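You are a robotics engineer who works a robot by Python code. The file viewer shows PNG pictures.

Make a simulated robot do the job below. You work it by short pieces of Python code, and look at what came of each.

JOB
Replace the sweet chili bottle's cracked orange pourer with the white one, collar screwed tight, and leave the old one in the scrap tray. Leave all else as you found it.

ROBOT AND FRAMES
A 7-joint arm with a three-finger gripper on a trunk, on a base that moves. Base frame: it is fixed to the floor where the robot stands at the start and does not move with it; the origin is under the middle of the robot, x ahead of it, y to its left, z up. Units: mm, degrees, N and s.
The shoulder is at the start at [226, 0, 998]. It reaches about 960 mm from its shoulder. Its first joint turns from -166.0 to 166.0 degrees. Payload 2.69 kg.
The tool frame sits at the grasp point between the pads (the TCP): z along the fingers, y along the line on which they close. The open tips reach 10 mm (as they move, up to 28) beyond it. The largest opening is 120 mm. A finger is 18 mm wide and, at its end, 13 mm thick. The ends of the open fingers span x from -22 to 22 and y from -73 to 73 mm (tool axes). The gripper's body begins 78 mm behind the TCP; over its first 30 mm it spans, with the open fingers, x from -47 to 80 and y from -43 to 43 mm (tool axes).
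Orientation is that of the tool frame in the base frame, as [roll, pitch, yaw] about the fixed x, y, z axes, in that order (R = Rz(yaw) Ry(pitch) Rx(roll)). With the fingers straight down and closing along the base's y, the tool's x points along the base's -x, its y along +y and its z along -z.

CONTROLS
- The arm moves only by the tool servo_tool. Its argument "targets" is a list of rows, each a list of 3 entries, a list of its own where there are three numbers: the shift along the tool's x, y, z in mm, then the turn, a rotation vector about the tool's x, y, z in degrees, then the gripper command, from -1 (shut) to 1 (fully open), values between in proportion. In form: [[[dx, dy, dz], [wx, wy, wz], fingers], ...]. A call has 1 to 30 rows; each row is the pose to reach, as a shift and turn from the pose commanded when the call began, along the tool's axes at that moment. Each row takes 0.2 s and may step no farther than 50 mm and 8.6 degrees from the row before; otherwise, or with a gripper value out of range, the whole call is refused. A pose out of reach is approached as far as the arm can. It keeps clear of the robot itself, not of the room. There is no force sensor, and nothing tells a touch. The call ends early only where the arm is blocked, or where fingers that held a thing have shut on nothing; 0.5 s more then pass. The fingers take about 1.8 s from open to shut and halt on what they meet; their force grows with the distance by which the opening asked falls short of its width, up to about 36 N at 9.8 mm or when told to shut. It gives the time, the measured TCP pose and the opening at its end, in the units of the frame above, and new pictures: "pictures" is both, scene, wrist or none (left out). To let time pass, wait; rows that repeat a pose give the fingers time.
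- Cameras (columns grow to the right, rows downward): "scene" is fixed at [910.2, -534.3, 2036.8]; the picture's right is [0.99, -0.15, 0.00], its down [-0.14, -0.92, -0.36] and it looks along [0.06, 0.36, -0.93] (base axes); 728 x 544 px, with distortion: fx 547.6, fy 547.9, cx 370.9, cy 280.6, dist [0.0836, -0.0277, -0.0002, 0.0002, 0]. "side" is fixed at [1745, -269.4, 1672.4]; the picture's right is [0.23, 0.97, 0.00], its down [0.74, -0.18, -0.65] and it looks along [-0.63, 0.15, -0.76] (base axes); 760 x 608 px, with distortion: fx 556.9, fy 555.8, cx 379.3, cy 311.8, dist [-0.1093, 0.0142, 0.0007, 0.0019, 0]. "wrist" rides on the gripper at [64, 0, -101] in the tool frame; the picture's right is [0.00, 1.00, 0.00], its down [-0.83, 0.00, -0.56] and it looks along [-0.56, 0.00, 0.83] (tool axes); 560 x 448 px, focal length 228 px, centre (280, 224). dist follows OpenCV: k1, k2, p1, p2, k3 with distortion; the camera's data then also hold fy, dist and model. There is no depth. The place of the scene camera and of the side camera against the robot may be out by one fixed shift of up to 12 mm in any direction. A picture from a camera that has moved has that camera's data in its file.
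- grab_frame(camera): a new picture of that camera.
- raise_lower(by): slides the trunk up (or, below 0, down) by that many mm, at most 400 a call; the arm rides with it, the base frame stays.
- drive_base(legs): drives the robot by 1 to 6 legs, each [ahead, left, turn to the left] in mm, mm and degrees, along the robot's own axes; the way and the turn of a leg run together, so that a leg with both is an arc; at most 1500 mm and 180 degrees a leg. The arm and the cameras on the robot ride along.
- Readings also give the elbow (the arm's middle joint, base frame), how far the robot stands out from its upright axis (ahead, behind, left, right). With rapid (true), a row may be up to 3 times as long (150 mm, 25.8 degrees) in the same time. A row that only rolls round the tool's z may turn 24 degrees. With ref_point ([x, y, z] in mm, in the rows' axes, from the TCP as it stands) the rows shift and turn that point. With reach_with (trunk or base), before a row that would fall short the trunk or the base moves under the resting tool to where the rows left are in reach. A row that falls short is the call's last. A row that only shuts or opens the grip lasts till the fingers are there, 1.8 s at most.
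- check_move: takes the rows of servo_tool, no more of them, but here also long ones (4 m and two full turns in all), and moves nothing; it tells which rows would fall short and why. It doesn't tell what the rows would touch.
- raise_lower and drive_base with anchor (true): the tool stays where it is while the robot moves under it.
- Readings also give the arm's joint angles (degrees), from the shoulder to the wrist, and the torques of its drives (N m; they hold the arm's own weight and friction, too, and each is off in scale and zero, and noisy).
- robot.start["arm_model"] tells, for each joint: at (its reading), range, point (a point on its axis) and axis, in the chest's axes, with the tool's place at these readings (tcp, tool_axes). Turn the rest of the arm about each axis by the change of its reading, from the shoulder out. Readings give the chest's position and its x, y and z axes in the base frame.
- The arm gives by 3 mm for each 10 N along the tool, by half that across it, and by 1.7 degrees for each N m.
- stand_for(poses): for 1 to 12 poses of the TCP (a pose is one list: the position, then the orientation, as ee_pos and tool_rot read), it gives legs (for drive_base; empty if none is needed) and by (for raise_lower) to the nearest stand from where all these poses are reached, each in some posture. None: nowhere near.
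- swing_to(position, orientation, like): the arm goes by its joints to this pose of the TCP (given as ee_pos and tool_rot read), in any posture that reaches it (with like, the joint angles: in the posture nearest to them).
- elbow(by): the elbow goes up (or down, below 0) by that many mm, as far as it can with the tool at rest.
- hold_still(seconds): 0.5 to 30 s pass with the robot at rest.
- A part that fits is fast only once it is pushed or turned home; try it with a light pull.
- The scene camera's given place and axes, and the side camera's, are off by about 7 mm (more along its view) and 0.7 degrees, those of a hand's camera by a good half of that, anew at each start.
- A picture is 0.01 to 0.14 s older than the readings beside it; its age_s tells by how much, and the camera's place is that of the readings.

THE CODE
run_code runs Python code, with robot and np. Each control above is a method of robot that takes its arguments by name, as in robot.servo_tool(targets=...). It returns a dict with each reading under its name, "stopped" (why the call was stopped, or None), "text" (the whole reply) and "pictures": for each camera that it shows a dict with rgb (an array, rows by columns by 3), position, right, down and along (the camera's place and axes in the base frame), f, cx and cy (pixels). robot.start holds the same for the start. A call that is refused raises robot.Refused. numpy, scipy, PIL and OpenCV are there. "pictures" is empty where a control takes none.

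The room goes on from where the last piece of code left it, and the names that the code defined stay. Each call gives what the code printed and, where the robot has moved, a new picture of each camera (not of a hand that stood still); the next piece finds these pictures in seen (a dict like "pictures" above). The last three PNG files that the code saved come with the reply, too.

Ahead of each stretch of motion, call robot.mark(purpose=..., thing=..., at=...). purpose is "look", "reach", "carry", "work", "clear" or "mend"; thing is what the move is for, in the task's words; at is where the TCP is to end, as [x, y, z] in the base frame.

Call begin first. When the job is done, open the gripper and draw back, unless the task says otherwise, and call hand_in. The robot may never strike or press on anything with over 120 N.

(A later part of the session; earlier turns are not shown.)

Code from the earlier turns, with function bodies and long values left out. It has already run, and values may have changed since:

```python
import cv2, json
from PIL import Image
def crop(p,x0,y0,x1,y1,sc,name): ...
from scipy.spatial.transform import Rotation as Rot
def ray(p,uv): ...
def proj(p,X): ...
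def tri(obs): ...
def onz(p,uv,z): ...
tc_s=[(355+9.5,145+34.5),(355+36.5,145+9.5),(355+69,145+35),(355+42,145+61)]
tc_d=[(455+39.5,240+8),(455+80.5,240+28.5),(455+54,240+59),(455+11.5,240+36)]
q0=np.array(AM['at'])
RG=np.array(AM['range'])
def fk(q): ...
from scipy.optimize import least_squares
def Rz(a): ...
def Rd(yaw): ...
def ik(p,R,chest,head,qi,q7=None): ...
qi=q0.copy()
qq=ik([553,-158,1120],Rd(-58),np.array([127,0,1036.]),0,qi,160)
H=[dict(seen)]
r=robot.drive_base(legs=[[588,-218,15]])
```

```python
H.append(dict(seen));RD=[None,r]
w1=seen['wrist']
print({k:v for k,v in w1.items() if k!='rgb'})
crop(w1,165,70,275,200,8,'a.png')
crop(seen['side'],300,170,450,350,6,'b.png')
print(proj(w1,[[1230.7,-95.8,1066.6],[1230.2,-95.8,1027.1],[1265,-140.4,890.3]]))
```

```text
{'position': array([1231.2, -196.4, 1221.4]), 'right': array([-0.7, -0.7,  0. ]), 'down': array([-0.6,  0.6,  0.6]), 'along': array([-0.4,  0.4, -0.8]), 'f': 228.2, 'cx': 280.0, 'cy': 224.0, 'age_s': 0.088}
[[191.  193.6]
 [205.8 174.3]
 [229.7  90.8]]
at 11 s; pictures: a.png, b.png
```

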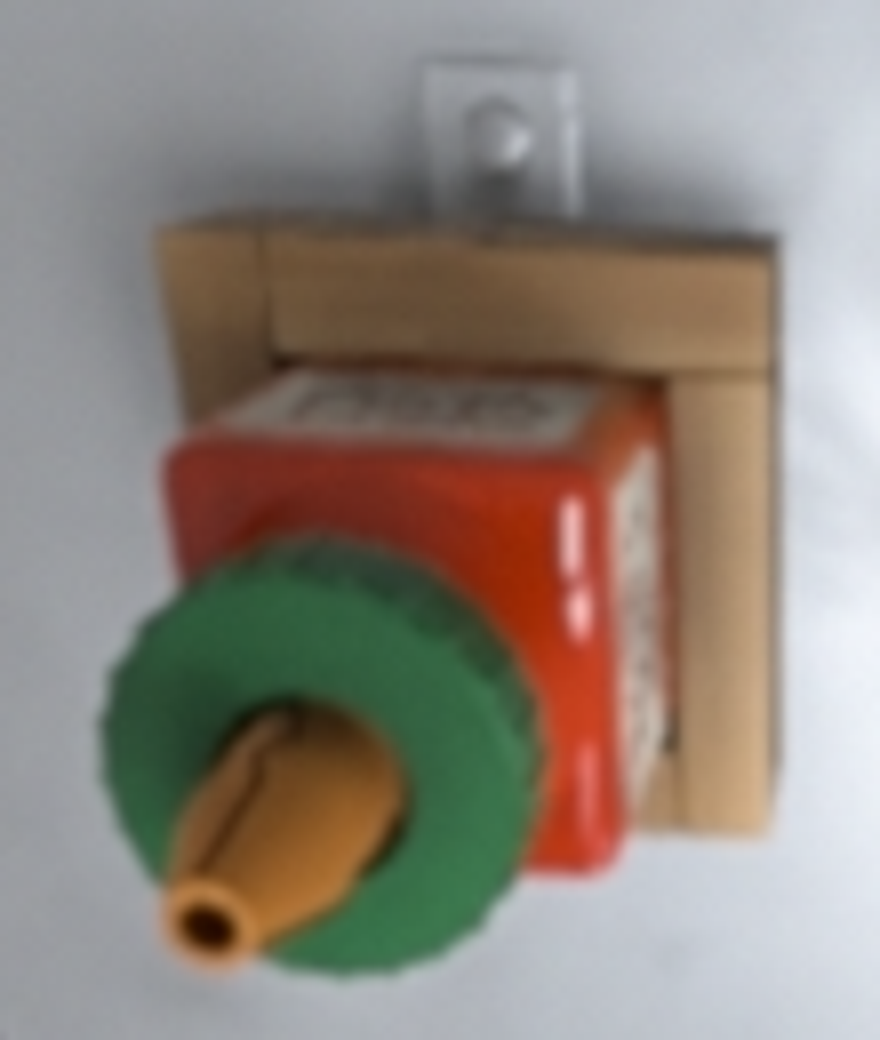

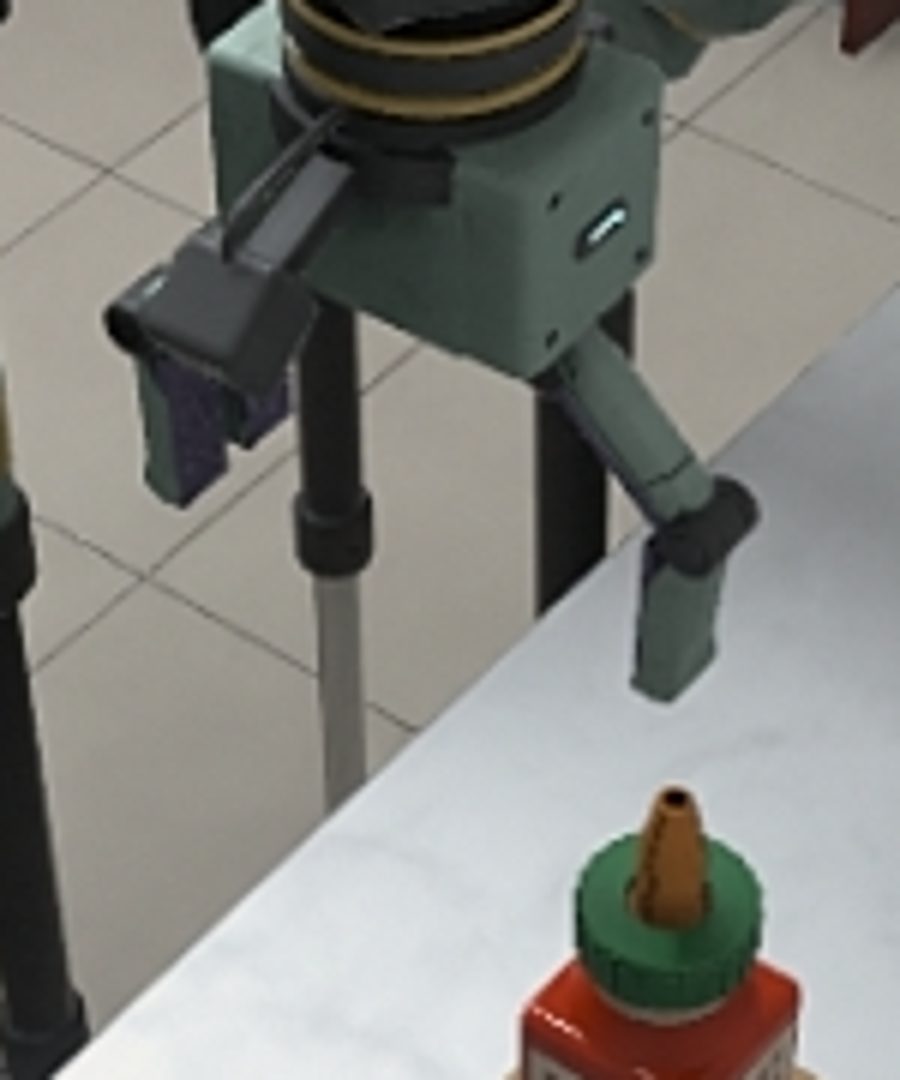

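```python
tip1=(165+207/8-.5,70+922/8-.5)
print(onz(w1,tip1,1066))
class C: pass
C.p=np.array(r['ee_pos'],float);C.yaw=-48.7;C.g=1.0
def G(w): return float(np.clip(w/60-1,-1,1))
def rows_from(pts):
    R0=Rd(C.yaw)
    return [[[float(x) for x in R0.T@(np.array(p,float)-C.p)],[0,0,float(-(y-C.yaw))],float(g)] for p,y,g in pts]
def path(way,step=30,astep=8,ease=True):
    # way: list of (pos,yaw,g); rows along the polyline with eased speed
    W=[np.r_[C.p,C.yaw,C.g]]+[np.r_[p,y,g] for p,y,g in way]
    c=[0]
    for a,b in zip(W,W[1:]): c.append(c[-1]+max(np.linalg.norm(b[:3]-a[:3])/step,abs(b[3]-a[3])/astep,1e-6))
    n=int(np.ceil(c[-1]))+(2 if ease else 0)
    wts=np.ones(n)
    if ease and n>=3:
        wts[0]=.5;wts[-1]=.3;wts[-2]=min(wts[-2],.7)
    ss=np.cumsum(wts)/wts.sum()*c[-1];W=np.array(W)
    out=np.stack([np.interp(ss,c,W[:,k]) for k in range(5)],1)
    return [(o[:3],o[3],o[4]) for o in out]
LOG=[]
def run(pts,pictures=None):
    kw={'pictures':pictures} if pictures else {}
    r=robot.servo_tool(targets=rows_from(pts),**kw)
    C.p,C.yaw,C.g=np.array(pts[-1][0],float),pts[-1][1],pts[-1][2]
    LOG.append(r)
    print('cmd',C.p,round(C.yaw,1),'| meas',r['ee_pos'],r['tool_rot'],'w',r['grip_width'],'\n  q',r['joint angles'],'tq',r['joint torques'],'stopped:',r['stopped'])
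    if r['stopped'] or 'short' in r['text']: print(r['text'])
    return r
B=onz(w1,tip1,1066)[:2]
robot.mark(purpose='reach',thing='collar',at=[float(B[0]),float(B[1]),1085])
pts=path([(np.r_[B+(C.p[:2]-B)*.15,1112],-44,G(85)),(np.r_[B,1085],-43,G(70))],step=20)
print(robot.check_move(targets=rows_from(pts))['text'])
r=run(pts)
```

```text
[1234.6 -101.5 1066. ]
every row is in reach
cmd [1234.6 -101.5 1085. ] -43.0 | meas [1235.1, -102.1, 1084.8] [179.8, 0.1, -43.0] w 70.0 
  q [-40.4, 110.9, 61.1, 105.1, -119.6, -110.1, 162.4] tq [-1.06, 12.82, -7.79, -3.35, 0.11, 0.36, -0.04] stopped: None
at 13 s; pictures: scene, wrist, side
```

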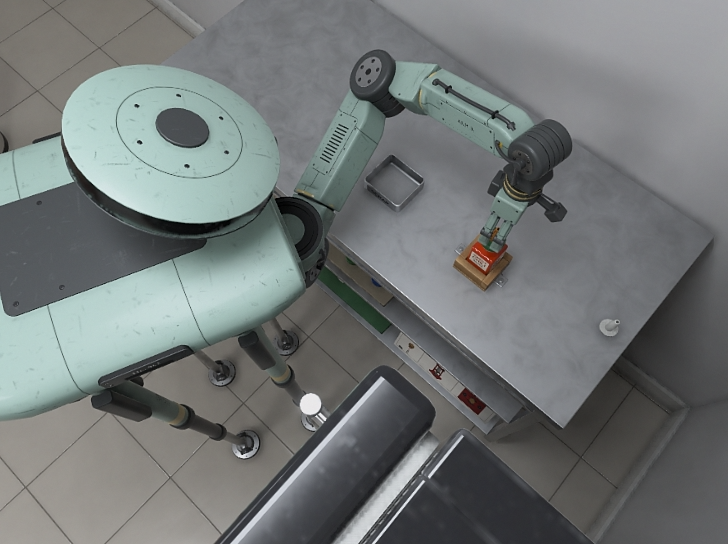

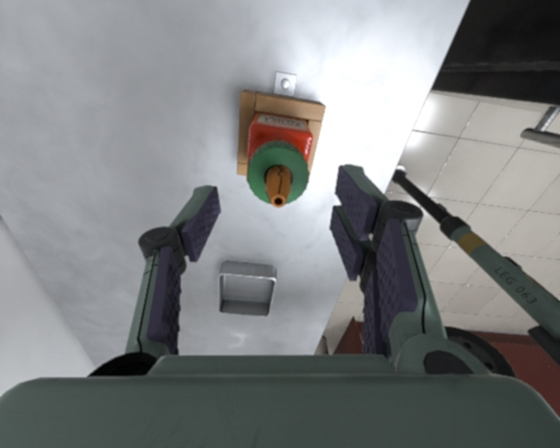

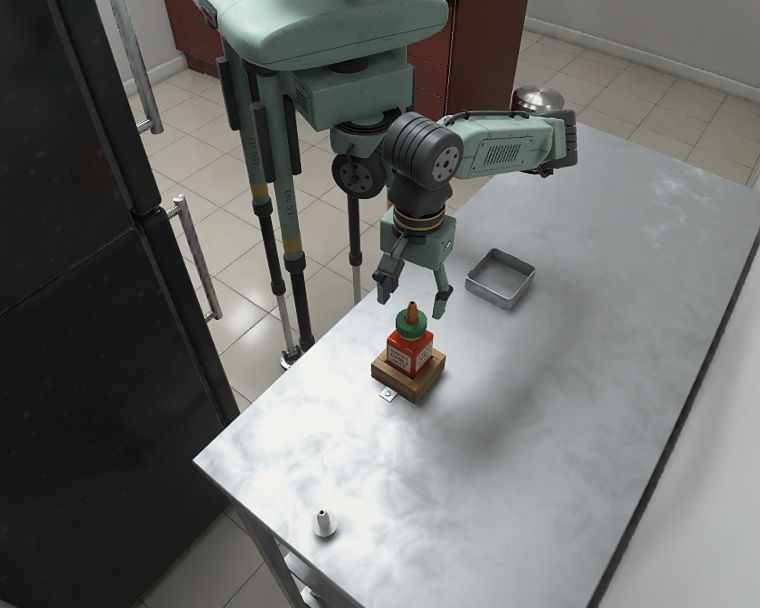

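```python
H.append(dict(seen));RD.append(r)
w2=seen['wrist']
crop(w2,180,140,380,290,6,'a.png')
crop(w1,130,160,430,300,4,'b.png')
crop(seen['side'],365,270,465,370,9,'c.png')
```

```text
at 13 s; pictures: a.png, b.png, c.png
```

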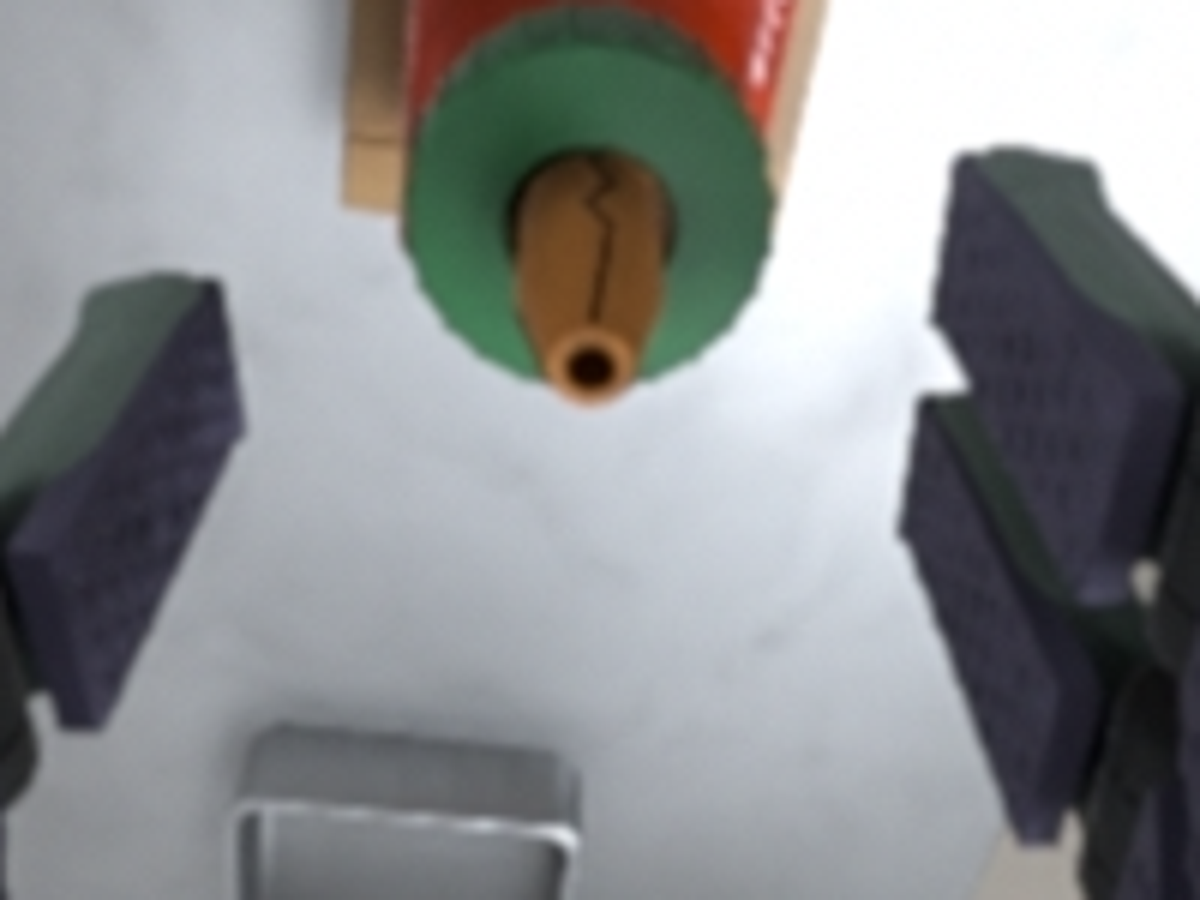

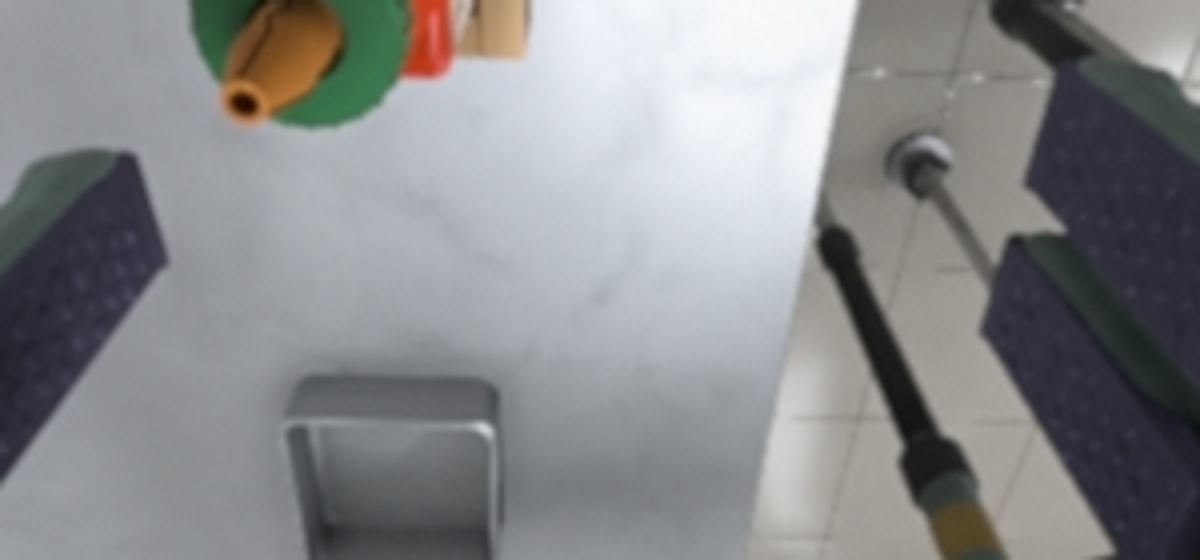

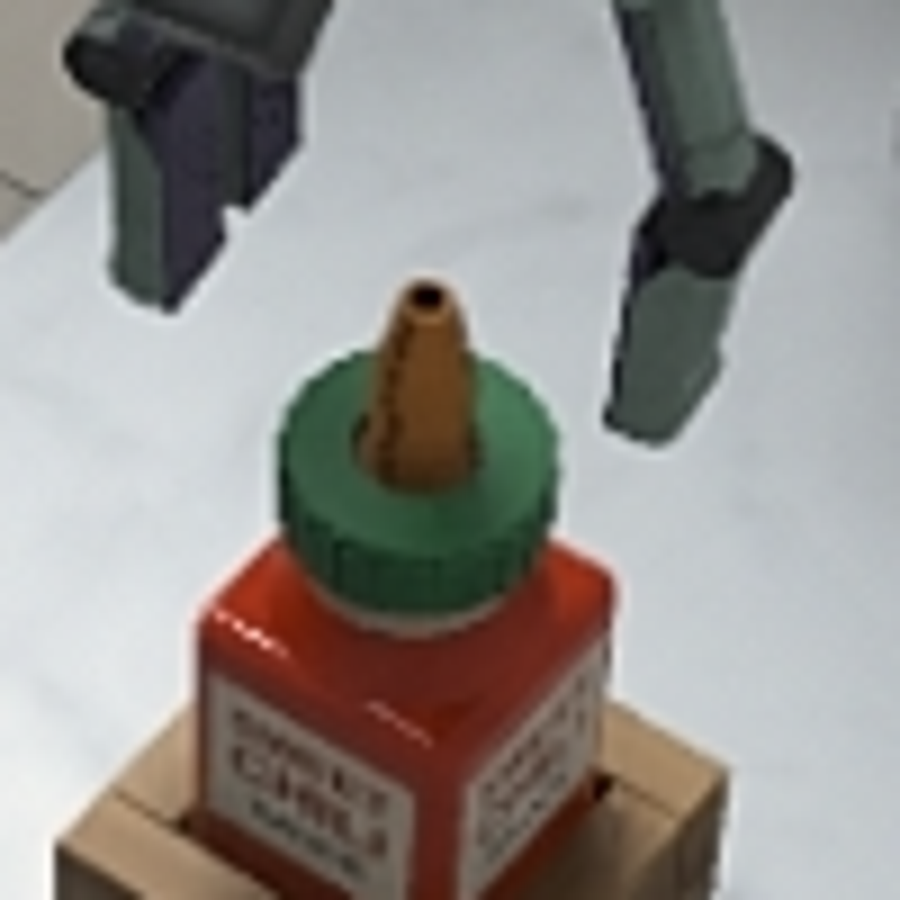

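```python
def cp(x0,y0,k,*uv): return [np.array([x0+u/k-.5,y0+v/k-.5]) for u,v in uv]
def toolpose(r): return np.array(r['ee_pos'],float),Rot.from_euler('xyz',r['tool_rot'],degrees=True).as_matrix()
def adj(p,d):
    A=np.stack([p['right'],p['down'],p['along']],1);A2=A@Rot.from_rotvec(np.radians(d[3:6])).as_matrix()
    q=dict(p);q['position']=p['position']+A@d[:3];q['right'],q['down'],q['along']=A2.T;return q
OBS=[] # (frame,cam,point,uv,sigma)
def ob(i,cam,pt,uv,sg=.4): OBS.append((i,cam,pt,np.array(uv,float),sg))
def fing(i,cam,w,uvs,sg=.6):
    for (x,sn),uv in zip([(9,-1),(-9,-1),(22,1),(4,1),(-4,1),(-22,1)],uvs):
        if uv is not None: ob(i,cam,('f',x,sn*w/2,w),uv,sg)
fing(1,'wrist',120,cp(130,160,4,(130,153),(168,264),(1059,62),(1026,186),(1011,238),(981,332)))
fing(2,'wrist',70,cp(180,140,6,(218,280),(245,432),(955,157),(931,322),(920,398),(899,535)))
a=cp(365,270,9,(603,425),(170,313),(300,143));fing(2,'side',70,[a[0],None,a[1],None,None,a[2]])
a=cp(300,170,6,(632,686),(183,507));fing(1,'side',120,[a[0],None,a[1]])
ob(0,'scene','tip',cp(440,210,10,(584,190))[0],.25);ob(0,'side','tip',cp(360,290,9,(472,117))[0],.25)
ob(1,'wrist','tip',tip1);ob(2,'wrist','tip',cp(180,140,6,(591,367))[0])
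ob(0,'scene','bolt',cp(440,210,10,(612,705))[0]);ob(0,'side','bolt',cp(360,290,9,(251,931))[0])
ob(1,'wrist','bolt',cp(165,70,8,(500,135))[0]);ob(2,'wrist','bolt',(285,83.3),.7)
ob(0,'scene','white',cp(585,300,14,(453,307))[0],.25);ob(0,'side','white',cp(295,495,12,(322,207))[0],.25)
for k in range(4):
    ob(0,'scene','t%d'%k,np.array(tc_s[k])-.5,.8);ob(0,'side','t%d'%k,np.array(tc_d[k])-.5,.8)
for k,uv in zip((2,3),cp(130,160,4,(287,427),(492,430))): ob(1,'wrist','t%d'%k,uv,.8)
for k,uv in zip((2,3),cp(180,140,6,(243,808),(573,836))): ob(2,'wrist','t%d'%k,uv,.8)
ob(0,'scene','c1',(563,427.5),.8);ob(0,'side','c1',(192.5,459.5),.8);ob(0,'scene','c2',(145,76),.8);ob(0,'side','c2',(559,115.5),.8)
def BA(verbose=True):
    global CAL,XP,ZF
    names=sorted({o[2] for o in OBS if isinstance(o[2],str)});ws=sorted({o[2][3] for o in OBS if not isinstance(o[2],str)})
    X0=[tri([(H[o[0]][o[1]],o[3]) for o in OBS if o[2]==n])[0] for n in names]
    cams=['wrist','scene','side']
    def un(x): return {c:x[6*i:6*i+6] for i,c in enumerate(cams)},dict(zip(ws,x[18:18+len(ws)])),dict(zip(names,x[18+len(ws):].reshape(-1,3)))
    def f(x,show=False):
        cal,zf,X=un(x);e=[]
        for i,c,pt,uv,sg in OBS:
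            if isinstance(pt,str): Y=X[pt]
            else:
                t,R=toolpose(RD[i]);Y=t+R@[pt[1],pt[2],zf[pt[3]]]
            d=proj(adj(H[i][c],cal[c]),Y)[0]-uv;e+=list(d/sg)
            if show and np.abs(d).max()>1.8*sg: print(' res',i,c,pt,d)
        e+=list(cal['wrist']/[3,3,4,.3,.3,.3]);e+=list(cal['scene']/[8,8,10,.5,.5,.5]);e+=list(cal['side']/[8,8,10,.5,.5,.5]);e.append((zf[120]-10)/.7)
        return np.array(e)
    res=least_squares(f,np.r_[np.zeros(18),[20]*len(ws),np.ravel(X0)])
    CAL,ZF,XP=un(res.x);sdv=un(np.sqrt(np.diag(np.linalg.inv(res.jac.T@res.jac))))
    f(res.x,True);print(CAL,ZF,'cost',res.cost)
    for n in names: print(n,XP[n],'+-',sdv[2][n])
BA()
```

```text
res 1 wrist ('f', 4, 60.0, 120) [-1.3  0.6]
 res 1 wrist ('f', -4, 60.0, 120) [-1.2 -0.1]
 res 1 wrist ('f', -22, 60.0, 120) [-1.   1.3]
 res 2 wrist ('f', 9, -35.0, 70) [ 0.  -1.2]
 res 2 wrist ('f', 22, 35.0, 70) [ 1.5 -2.2]
 res 1 wrist tip [-0.4  0.9]
{'wrist': array([ 3.6, -2.4,  0.5, -0.1,  0.1,  0.1]), 'scene': array([ 4.8, 11.2, 16.9,  0.3,  0. ,  0. ]), 'side': array([-7.2,  1.5, -1.4, -0.3,  0.2, -0.1])} {70: np.float64(22.585808831123686), 120: np.float64(9.739562779254316)} cost 42.18769568530365
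bolt [1267.8 -144.5  882.6] +- [0.7 0.7 2.1]
c1 [1313.7 -469.3  877. ] +- [1.9 2.  3.5]
c2 [500.3 543.4 875.2] +- [8.1 8.4 8.2]
t0 [1004.8  141.   911.5] +- [2.6 2.9 4.1]
t1 [1078.1  197.8  912.2] +- [2.5 3.1 4. ]
t2 [1140.9  116.7  914.6] +- [1.6 2.4 3. ]
t3 [1067.4   59.7  912.3] +- [2.  2.1 3. ]
tip [1232.5 -101.4 1059.4] +- [0.3 0.4 1. ]
white [1460.8 -286.3  932.7] +- [1.3 1.2 2.5]
at 13 s; pictures: none, as the robot has not moved
```

```python
def cam(fr,c): return adj(fr[c],CAL[c])
def circ(c,rad,z,n=72):
    a=np.linspace(0,2*np.pi,n,endpoint=False);return np.stack([c[0]+rad*np.cos(a),c[1]+rad*np.sin(a),np.full(n,z)],1)
def greenmask(p,k=4):
    im=cv2.resize(p['rgb'],None,fx=k,fy=k,interpolation=cv2.INTER_CUBIC).astype(float)
    return ((im[...,1]-np.maximum(im[...,0],im[...,2]*.9))/(im[...,1]+10)>.13)
def greenhull(p,near,k=4):
    m=greenmask(p,k).astype(np.uint8);n,lab,st,ce=cv2.connectedComponentsWithStats(m)
    uv=proj(p,near)[0]
    i=min([j for j in range(1,n) if st[j,4]>100*k],key=lambda j:np.linalg.norm(ce[j]/k-uv))
    pts=np.argwhere(lab==i)[:,::-1].astype(np.float32)
    return (cv2.convexHull(pts)[:,0]+.5)/k-.5
def overlay(p,curves,box,k,name):
    x0,y0,x1,y1=box
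    im=cv2.resize(np.ascontiguousarray(p['rgb'][y0:y1,x0:x1]),None,fx=k,fy=k,interpolation=cv2.INTER_CUBIC)
    for cv in curves:
        for u in (proj(p,cv)+.5-[x0,y0])*k: cv2.circle(im,(int(u[0]),int(u[1])),1,(255,255,0),-1)
    Image.fromarray(im).save(name)
views=[cam(H[1],'wrist'),cam(H[2],'wrist'),cam(H[0],'side'),cam(H[0],'scene')]
hs=[greenhull(v,[1232.5,-101.4,1015]) for v in views]
def fcol(x):
    e=[]
    for v,h in zip(views,hs):
        poly=cv2.convexHull(proj(v,np.r_[circ(x,x[2],x[3]),circ(x,x[2],x[4])]).astype(np.float32))
        e+=[cv2.pointPolygonTest(poly,(float(a),float(b)),True) for a,b in h]
    return np.array(e)
res=least_squares(fcol,[1232.5,-101.4,24,1020,1003],diff_step=1e-4,loss='soft_l1',f_scale=.4);x=res.x;print(x,np.std(res.fun))
def sq(c,h,z,ang=38.7):
    t=np.linspace(-h,h,20);P_=np.r_[np.c_[t,t*0+h],np.c_[t,t*0-h],np.c_[t*0+h,t],np.c_[t*0-h,t]]
    return np.c_[P_@Rz(ang)[:2,:2].T+c[:2],np.full(80,z)]
cv_=[circ(x,x[2],x[3]),circ(x,x[2],x[4]),circ(x,11,x[3],36),sq(x,27,980),sq(x,47,912),sq(x,47,877),circ(XP['tip'],5,XP['tip'][2],20)]
overlay(views[2],cv_,(360,290,460,410),9,'a.png');overlay(views[0],cv_,(165,70,275,200),8,'b.png');overlay(views[1],cv_,(225,80,335,215),8,'c.png')
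```

```text
[1232.2 -100.2   23.  1021.4 1006.5] 0.548523348675097
at 13 s; pictures: a.png, b.png, c.png
```

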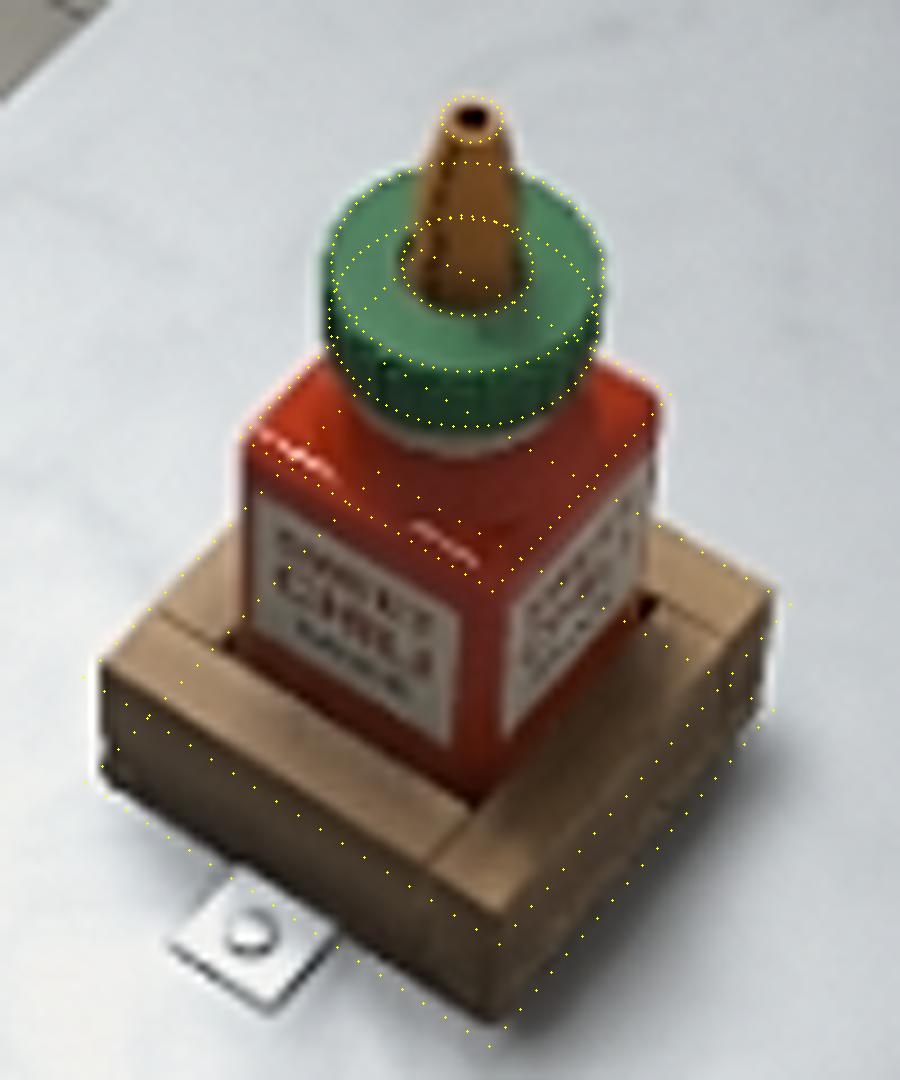

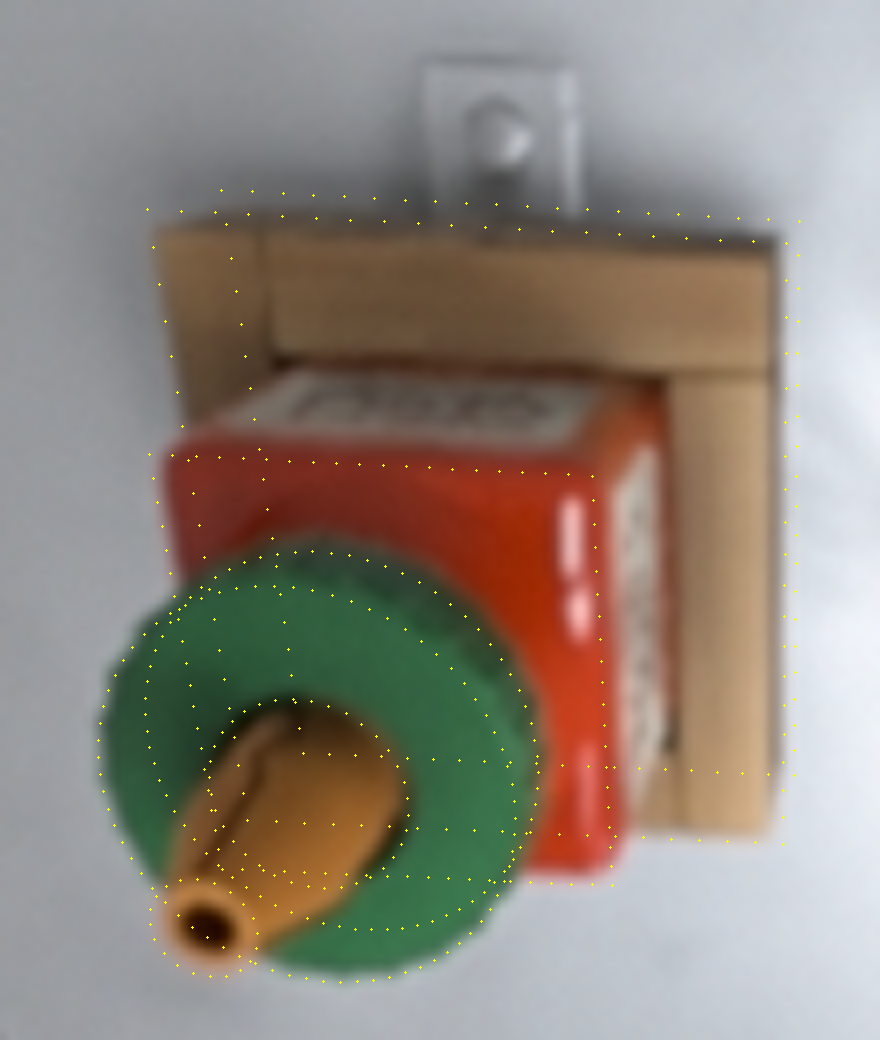

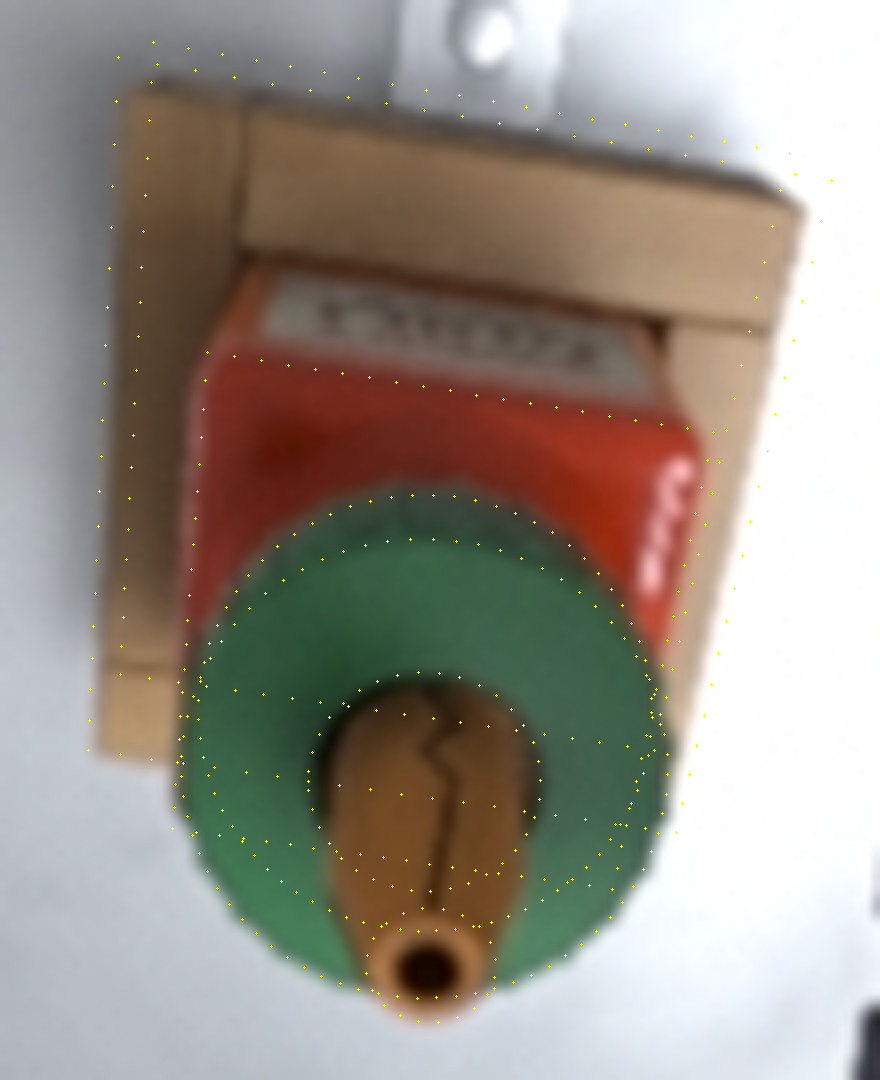

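```python
B=np.array([1232.2,-100.5])
robot.mark(purpose='reach',thing='collar',at=[*map(float,B),1032])
pts=path([(np.r_[B,1060],-43,G(66)),(np.r_[B,1032],-43,G(62))],step=15)
pts+=[(np.r_[B,1032],-43,-1)]
r=run(pts)
```

```text
cmd [1232.2 -100.5 1032. ] -43 | meas [1230.6, -100.2, 1031.5] [179.9, 0.1, -43.0] w 45.6 
  q [-41.9, 106.3, 64.6, 111.6, -115.6, -106.2, 160.8] tq [-0.88, 13.38, -7.75, -2.98, 0.05, 0.31, -0.07] stopped: None
at 15 s; pictures: scene, wrist, side
```

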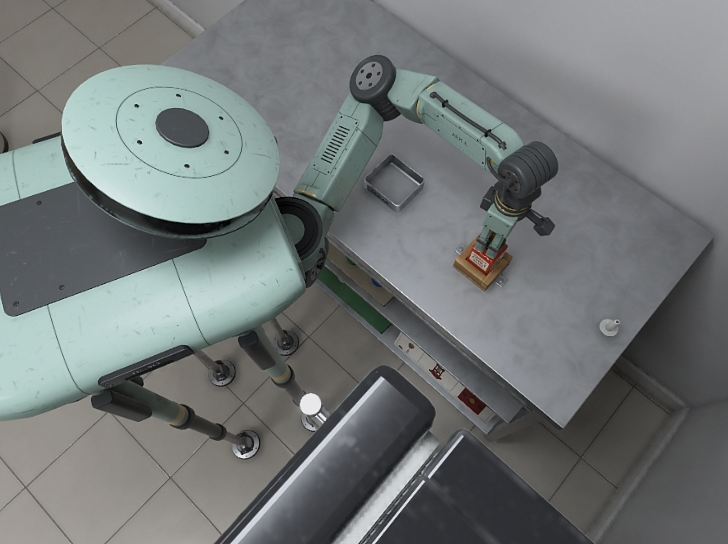

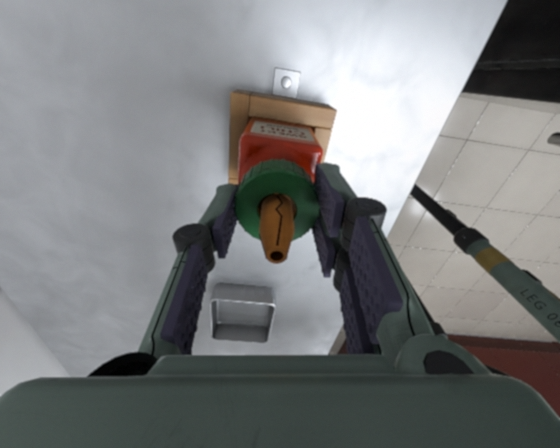

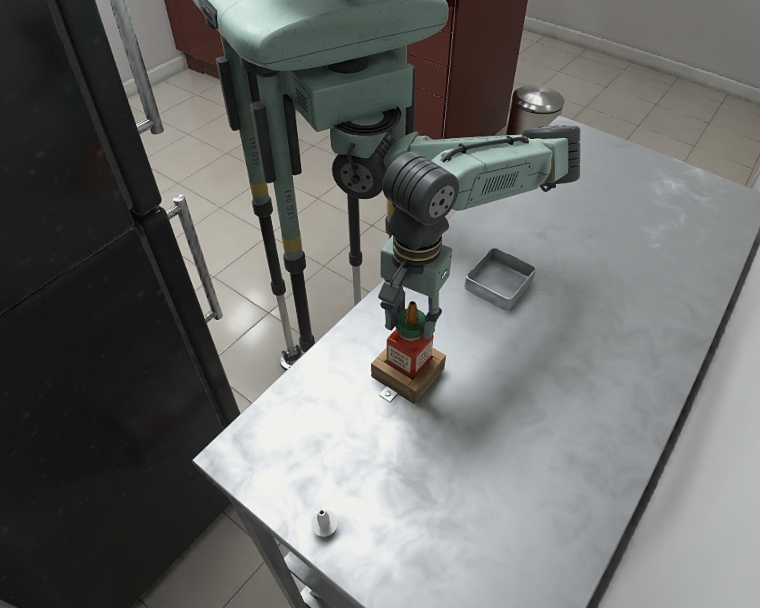

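```python
H.append(dict(seen));RD.append(r)
def toolcam():
    # calibrated hand camera in tool axes
    p=H[2]['wrist'];t,R=toolpose(RD[2]);q=dict(p)
    q['position']=R.T@(p['position']-t)
    for k in('right','down','along'): q[k]=R.T@p[k]
    return adj(q,CAL['wrist'])
def darkspot(p,uv,rad=4):
    g=p['rgb'].astype(float).sum(2);u,v=uv
    for _ in range(4):
        yy,xx=np.mgrid[int(v)-rad-1:int(v)+rad+3,int(u)-rad-1:int(u)+rad+3];m=(xx-u)**2+(yy-v)**2<=rad**2
        a=g[yy,xx];th=(a[m].min()+np.percentile(a[m],85))/2;wt=np.clip(th-a,0,None)*m
        u,v=(wt*xx).sum()/wt.sum(),(wt*yy).sum()/wt.sum()
    return np.array([u,v])
uv=darkspot(seen['wrist'],(277,256),6);print(uv,onz(toolcam(),uv,1032-1059.4),onz(cam(seen,'wrist'),uv,1059.4))
print(darkspot(seen['side'],(412,302.5),3),darkspot(H[0]['side'],(412,302.5),3))
crop(seen['wrist'],200,130,360,290,6,'a.png');crop(seen['side'],365,280,465,380,9,'b.png');crop(seen['scene'],450,205,530,285,10,'c.png')
```

```text
[275.9 255.2] [ -0.3   0.5 -27.4] [1232.5 -102.1 1059.4]
[412. 303.] [412.1 302.6]
at 15 s; pictures: a.png, b.png, c.png
```

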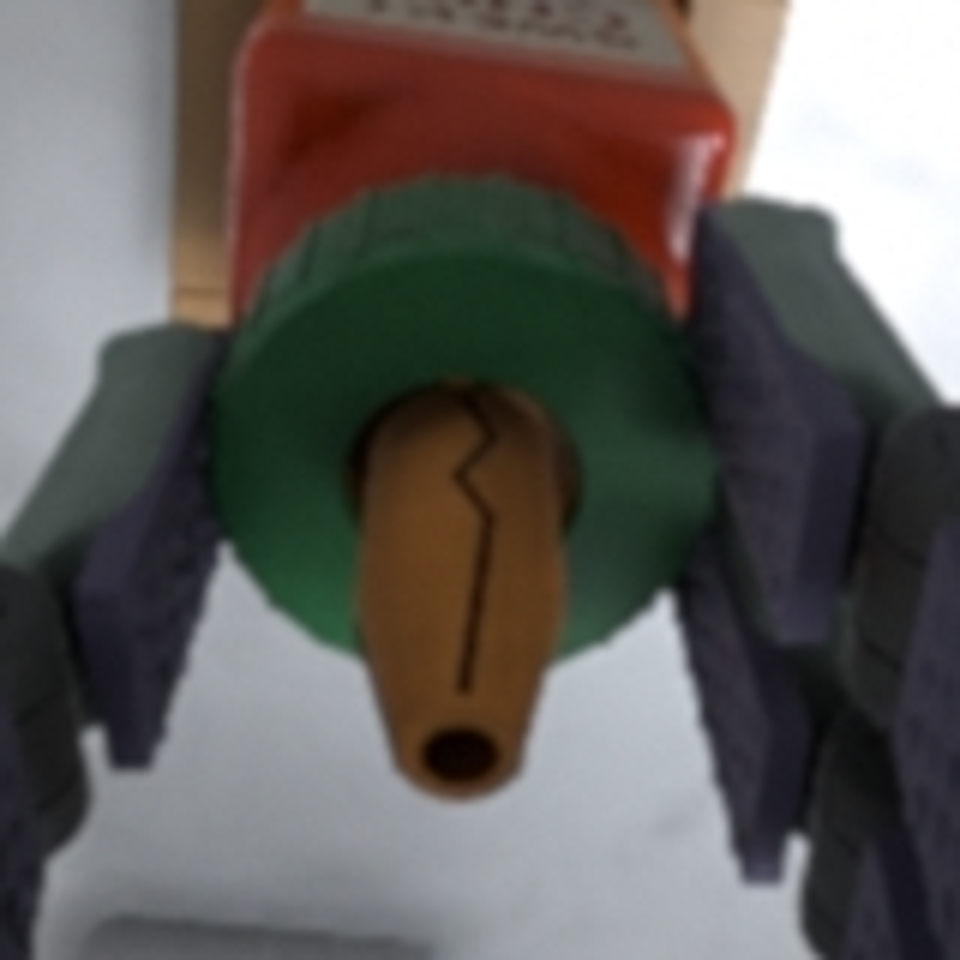

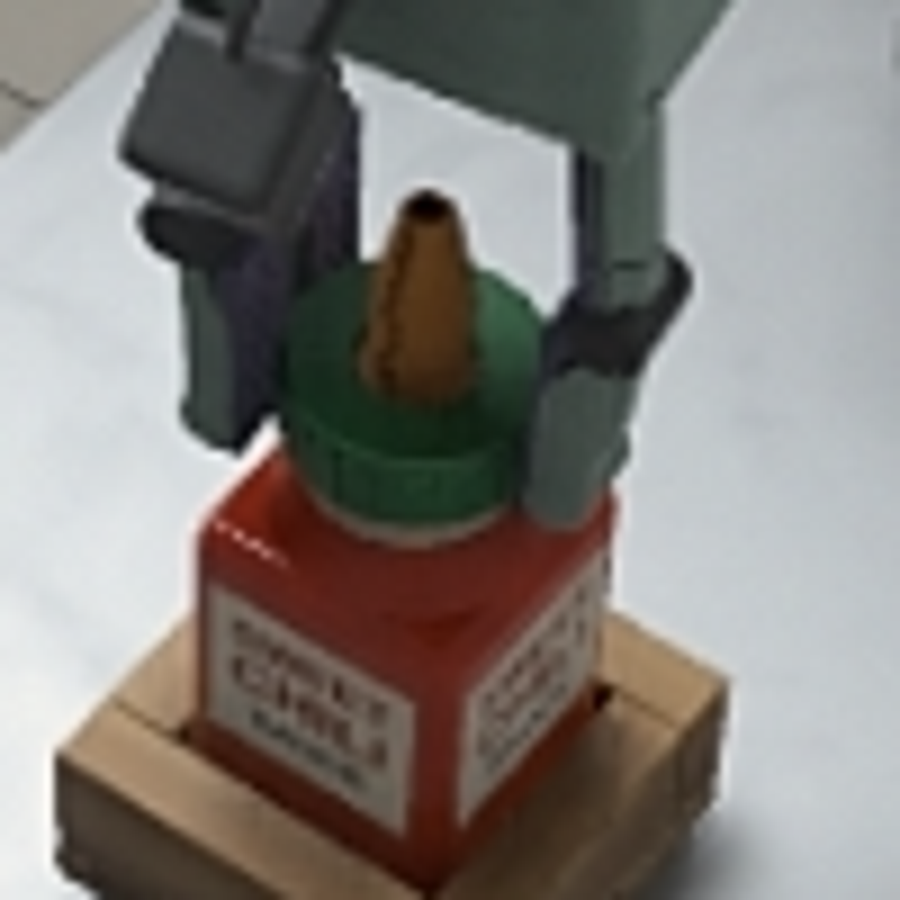

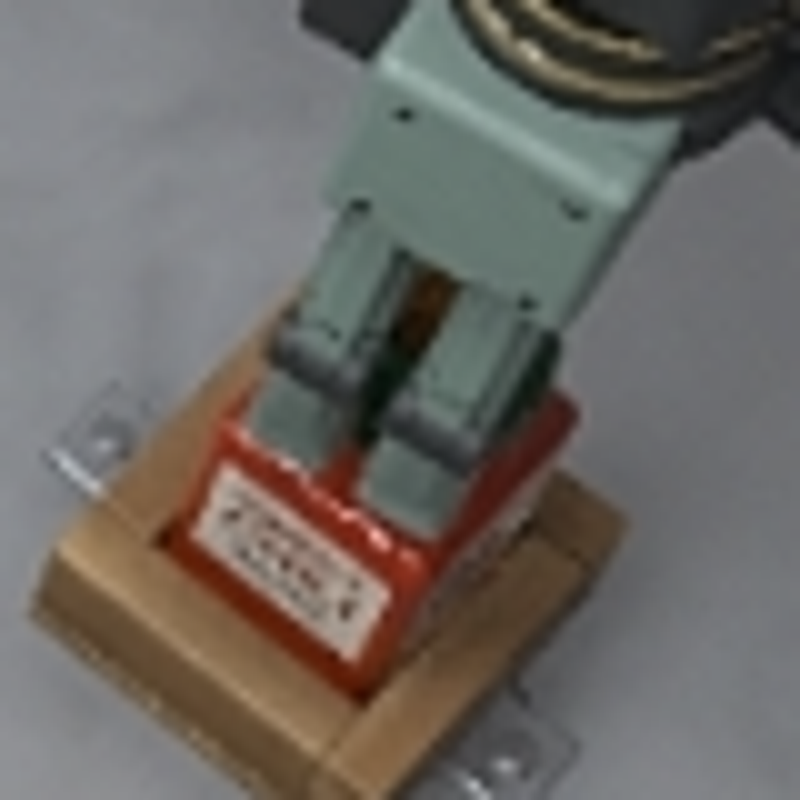

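```python
def tipz(p,uv0):
    uv=darkspot(p,uv0,6);o,v=ray(toolcam(),uv);X=o+v*(0-o[0])/v[0];print('tip px',uv,'on tool axis',X);return uv
uv=tipz(seen['wrist'],(277,256))
robot.mark(purpose='work',thing='collar (unscrew)',at=[*map(float,B),1035])
pts=path([(np.r_[B,1033.6],117,-1)],astep=16)
r=run(pts,'wrist');uv=tipz(r['pictures']['wrist'],uv)
```

```text
tip px [275.9 255.2] on tool axis [  0.    0.5 -27.7]
cmd [1232.2 -100.5 1033.6] 117.0 | meas [1231.6, -100.5, 1032.6] [-179.9, 0.5, 116.8] w 45.6 
  q [-45.9, 114.7, 69.2, 111.5, -121.0, -98.0, 5.4] tq [-2.02, 12.64, -8.26, -4.67, 0.28, -0.37, -0.03] stopped: None
tip px [276.7 252.7] on tool axis [  0.    0.8 -26.1]
at 18 s; pictures: scene, wrist, side
```

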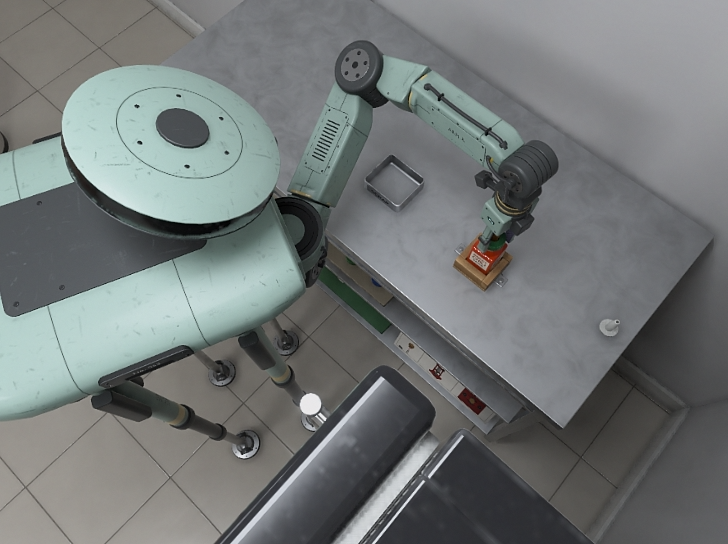

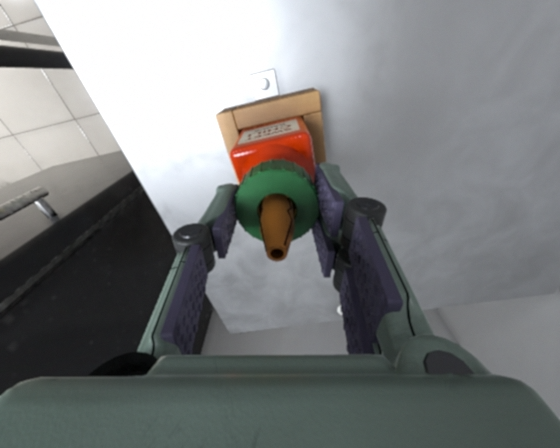

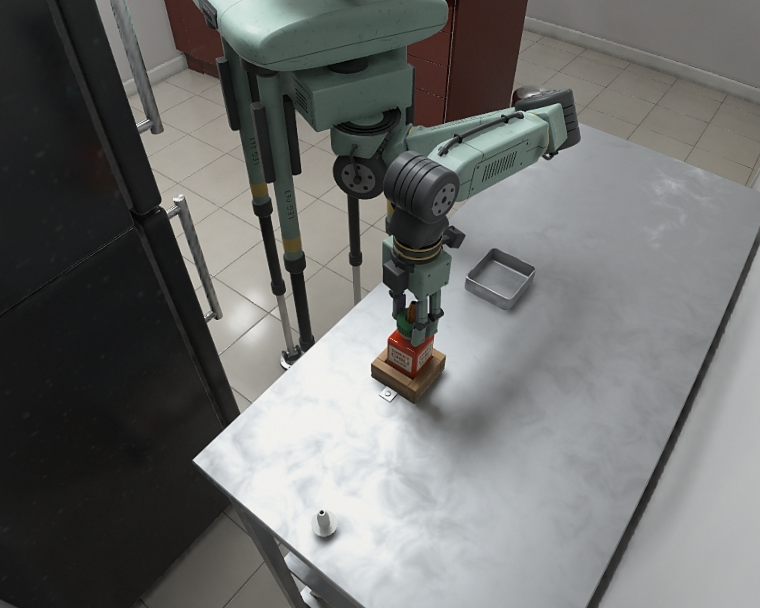

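```python
H.append(dict(seen));RD.append(r)
pts=path([(np.r_[B,1035.6],283,-1)],astep=16)
print(robot.check_move(targets=rows_from(pts))['text'])
r=run(pts,'wrist');uv=tipz(r['pictures']['wrist'],uv)
crop(r['pictures']['wrist'],200,130,360,290,6,'a.png')
crop(robot.grab_frame(camera='side')['pictures']['side'],365,280,465,380,9,'b.png')
```

```text
every row is in reach
cmd [1232.2 -100.5 1035.6] 283.0 | meas [1232.8, -100.4, 1033.4] [-180.0, 0.2, -77.1] w 45.6 
  q [-45.8, 115.7, 69.7, 111.3, -121.4, -97.8, -160.3] tq [-0.14, 13.08, -8.65, -5.13, -0.38, 0.68, -0.14] stopped: None
tip px [275.7 251.1] on tool axis [  0.    0.3 -25.1]
at 21 s; pictures: scene, wrist, side, a.png, b.png
```

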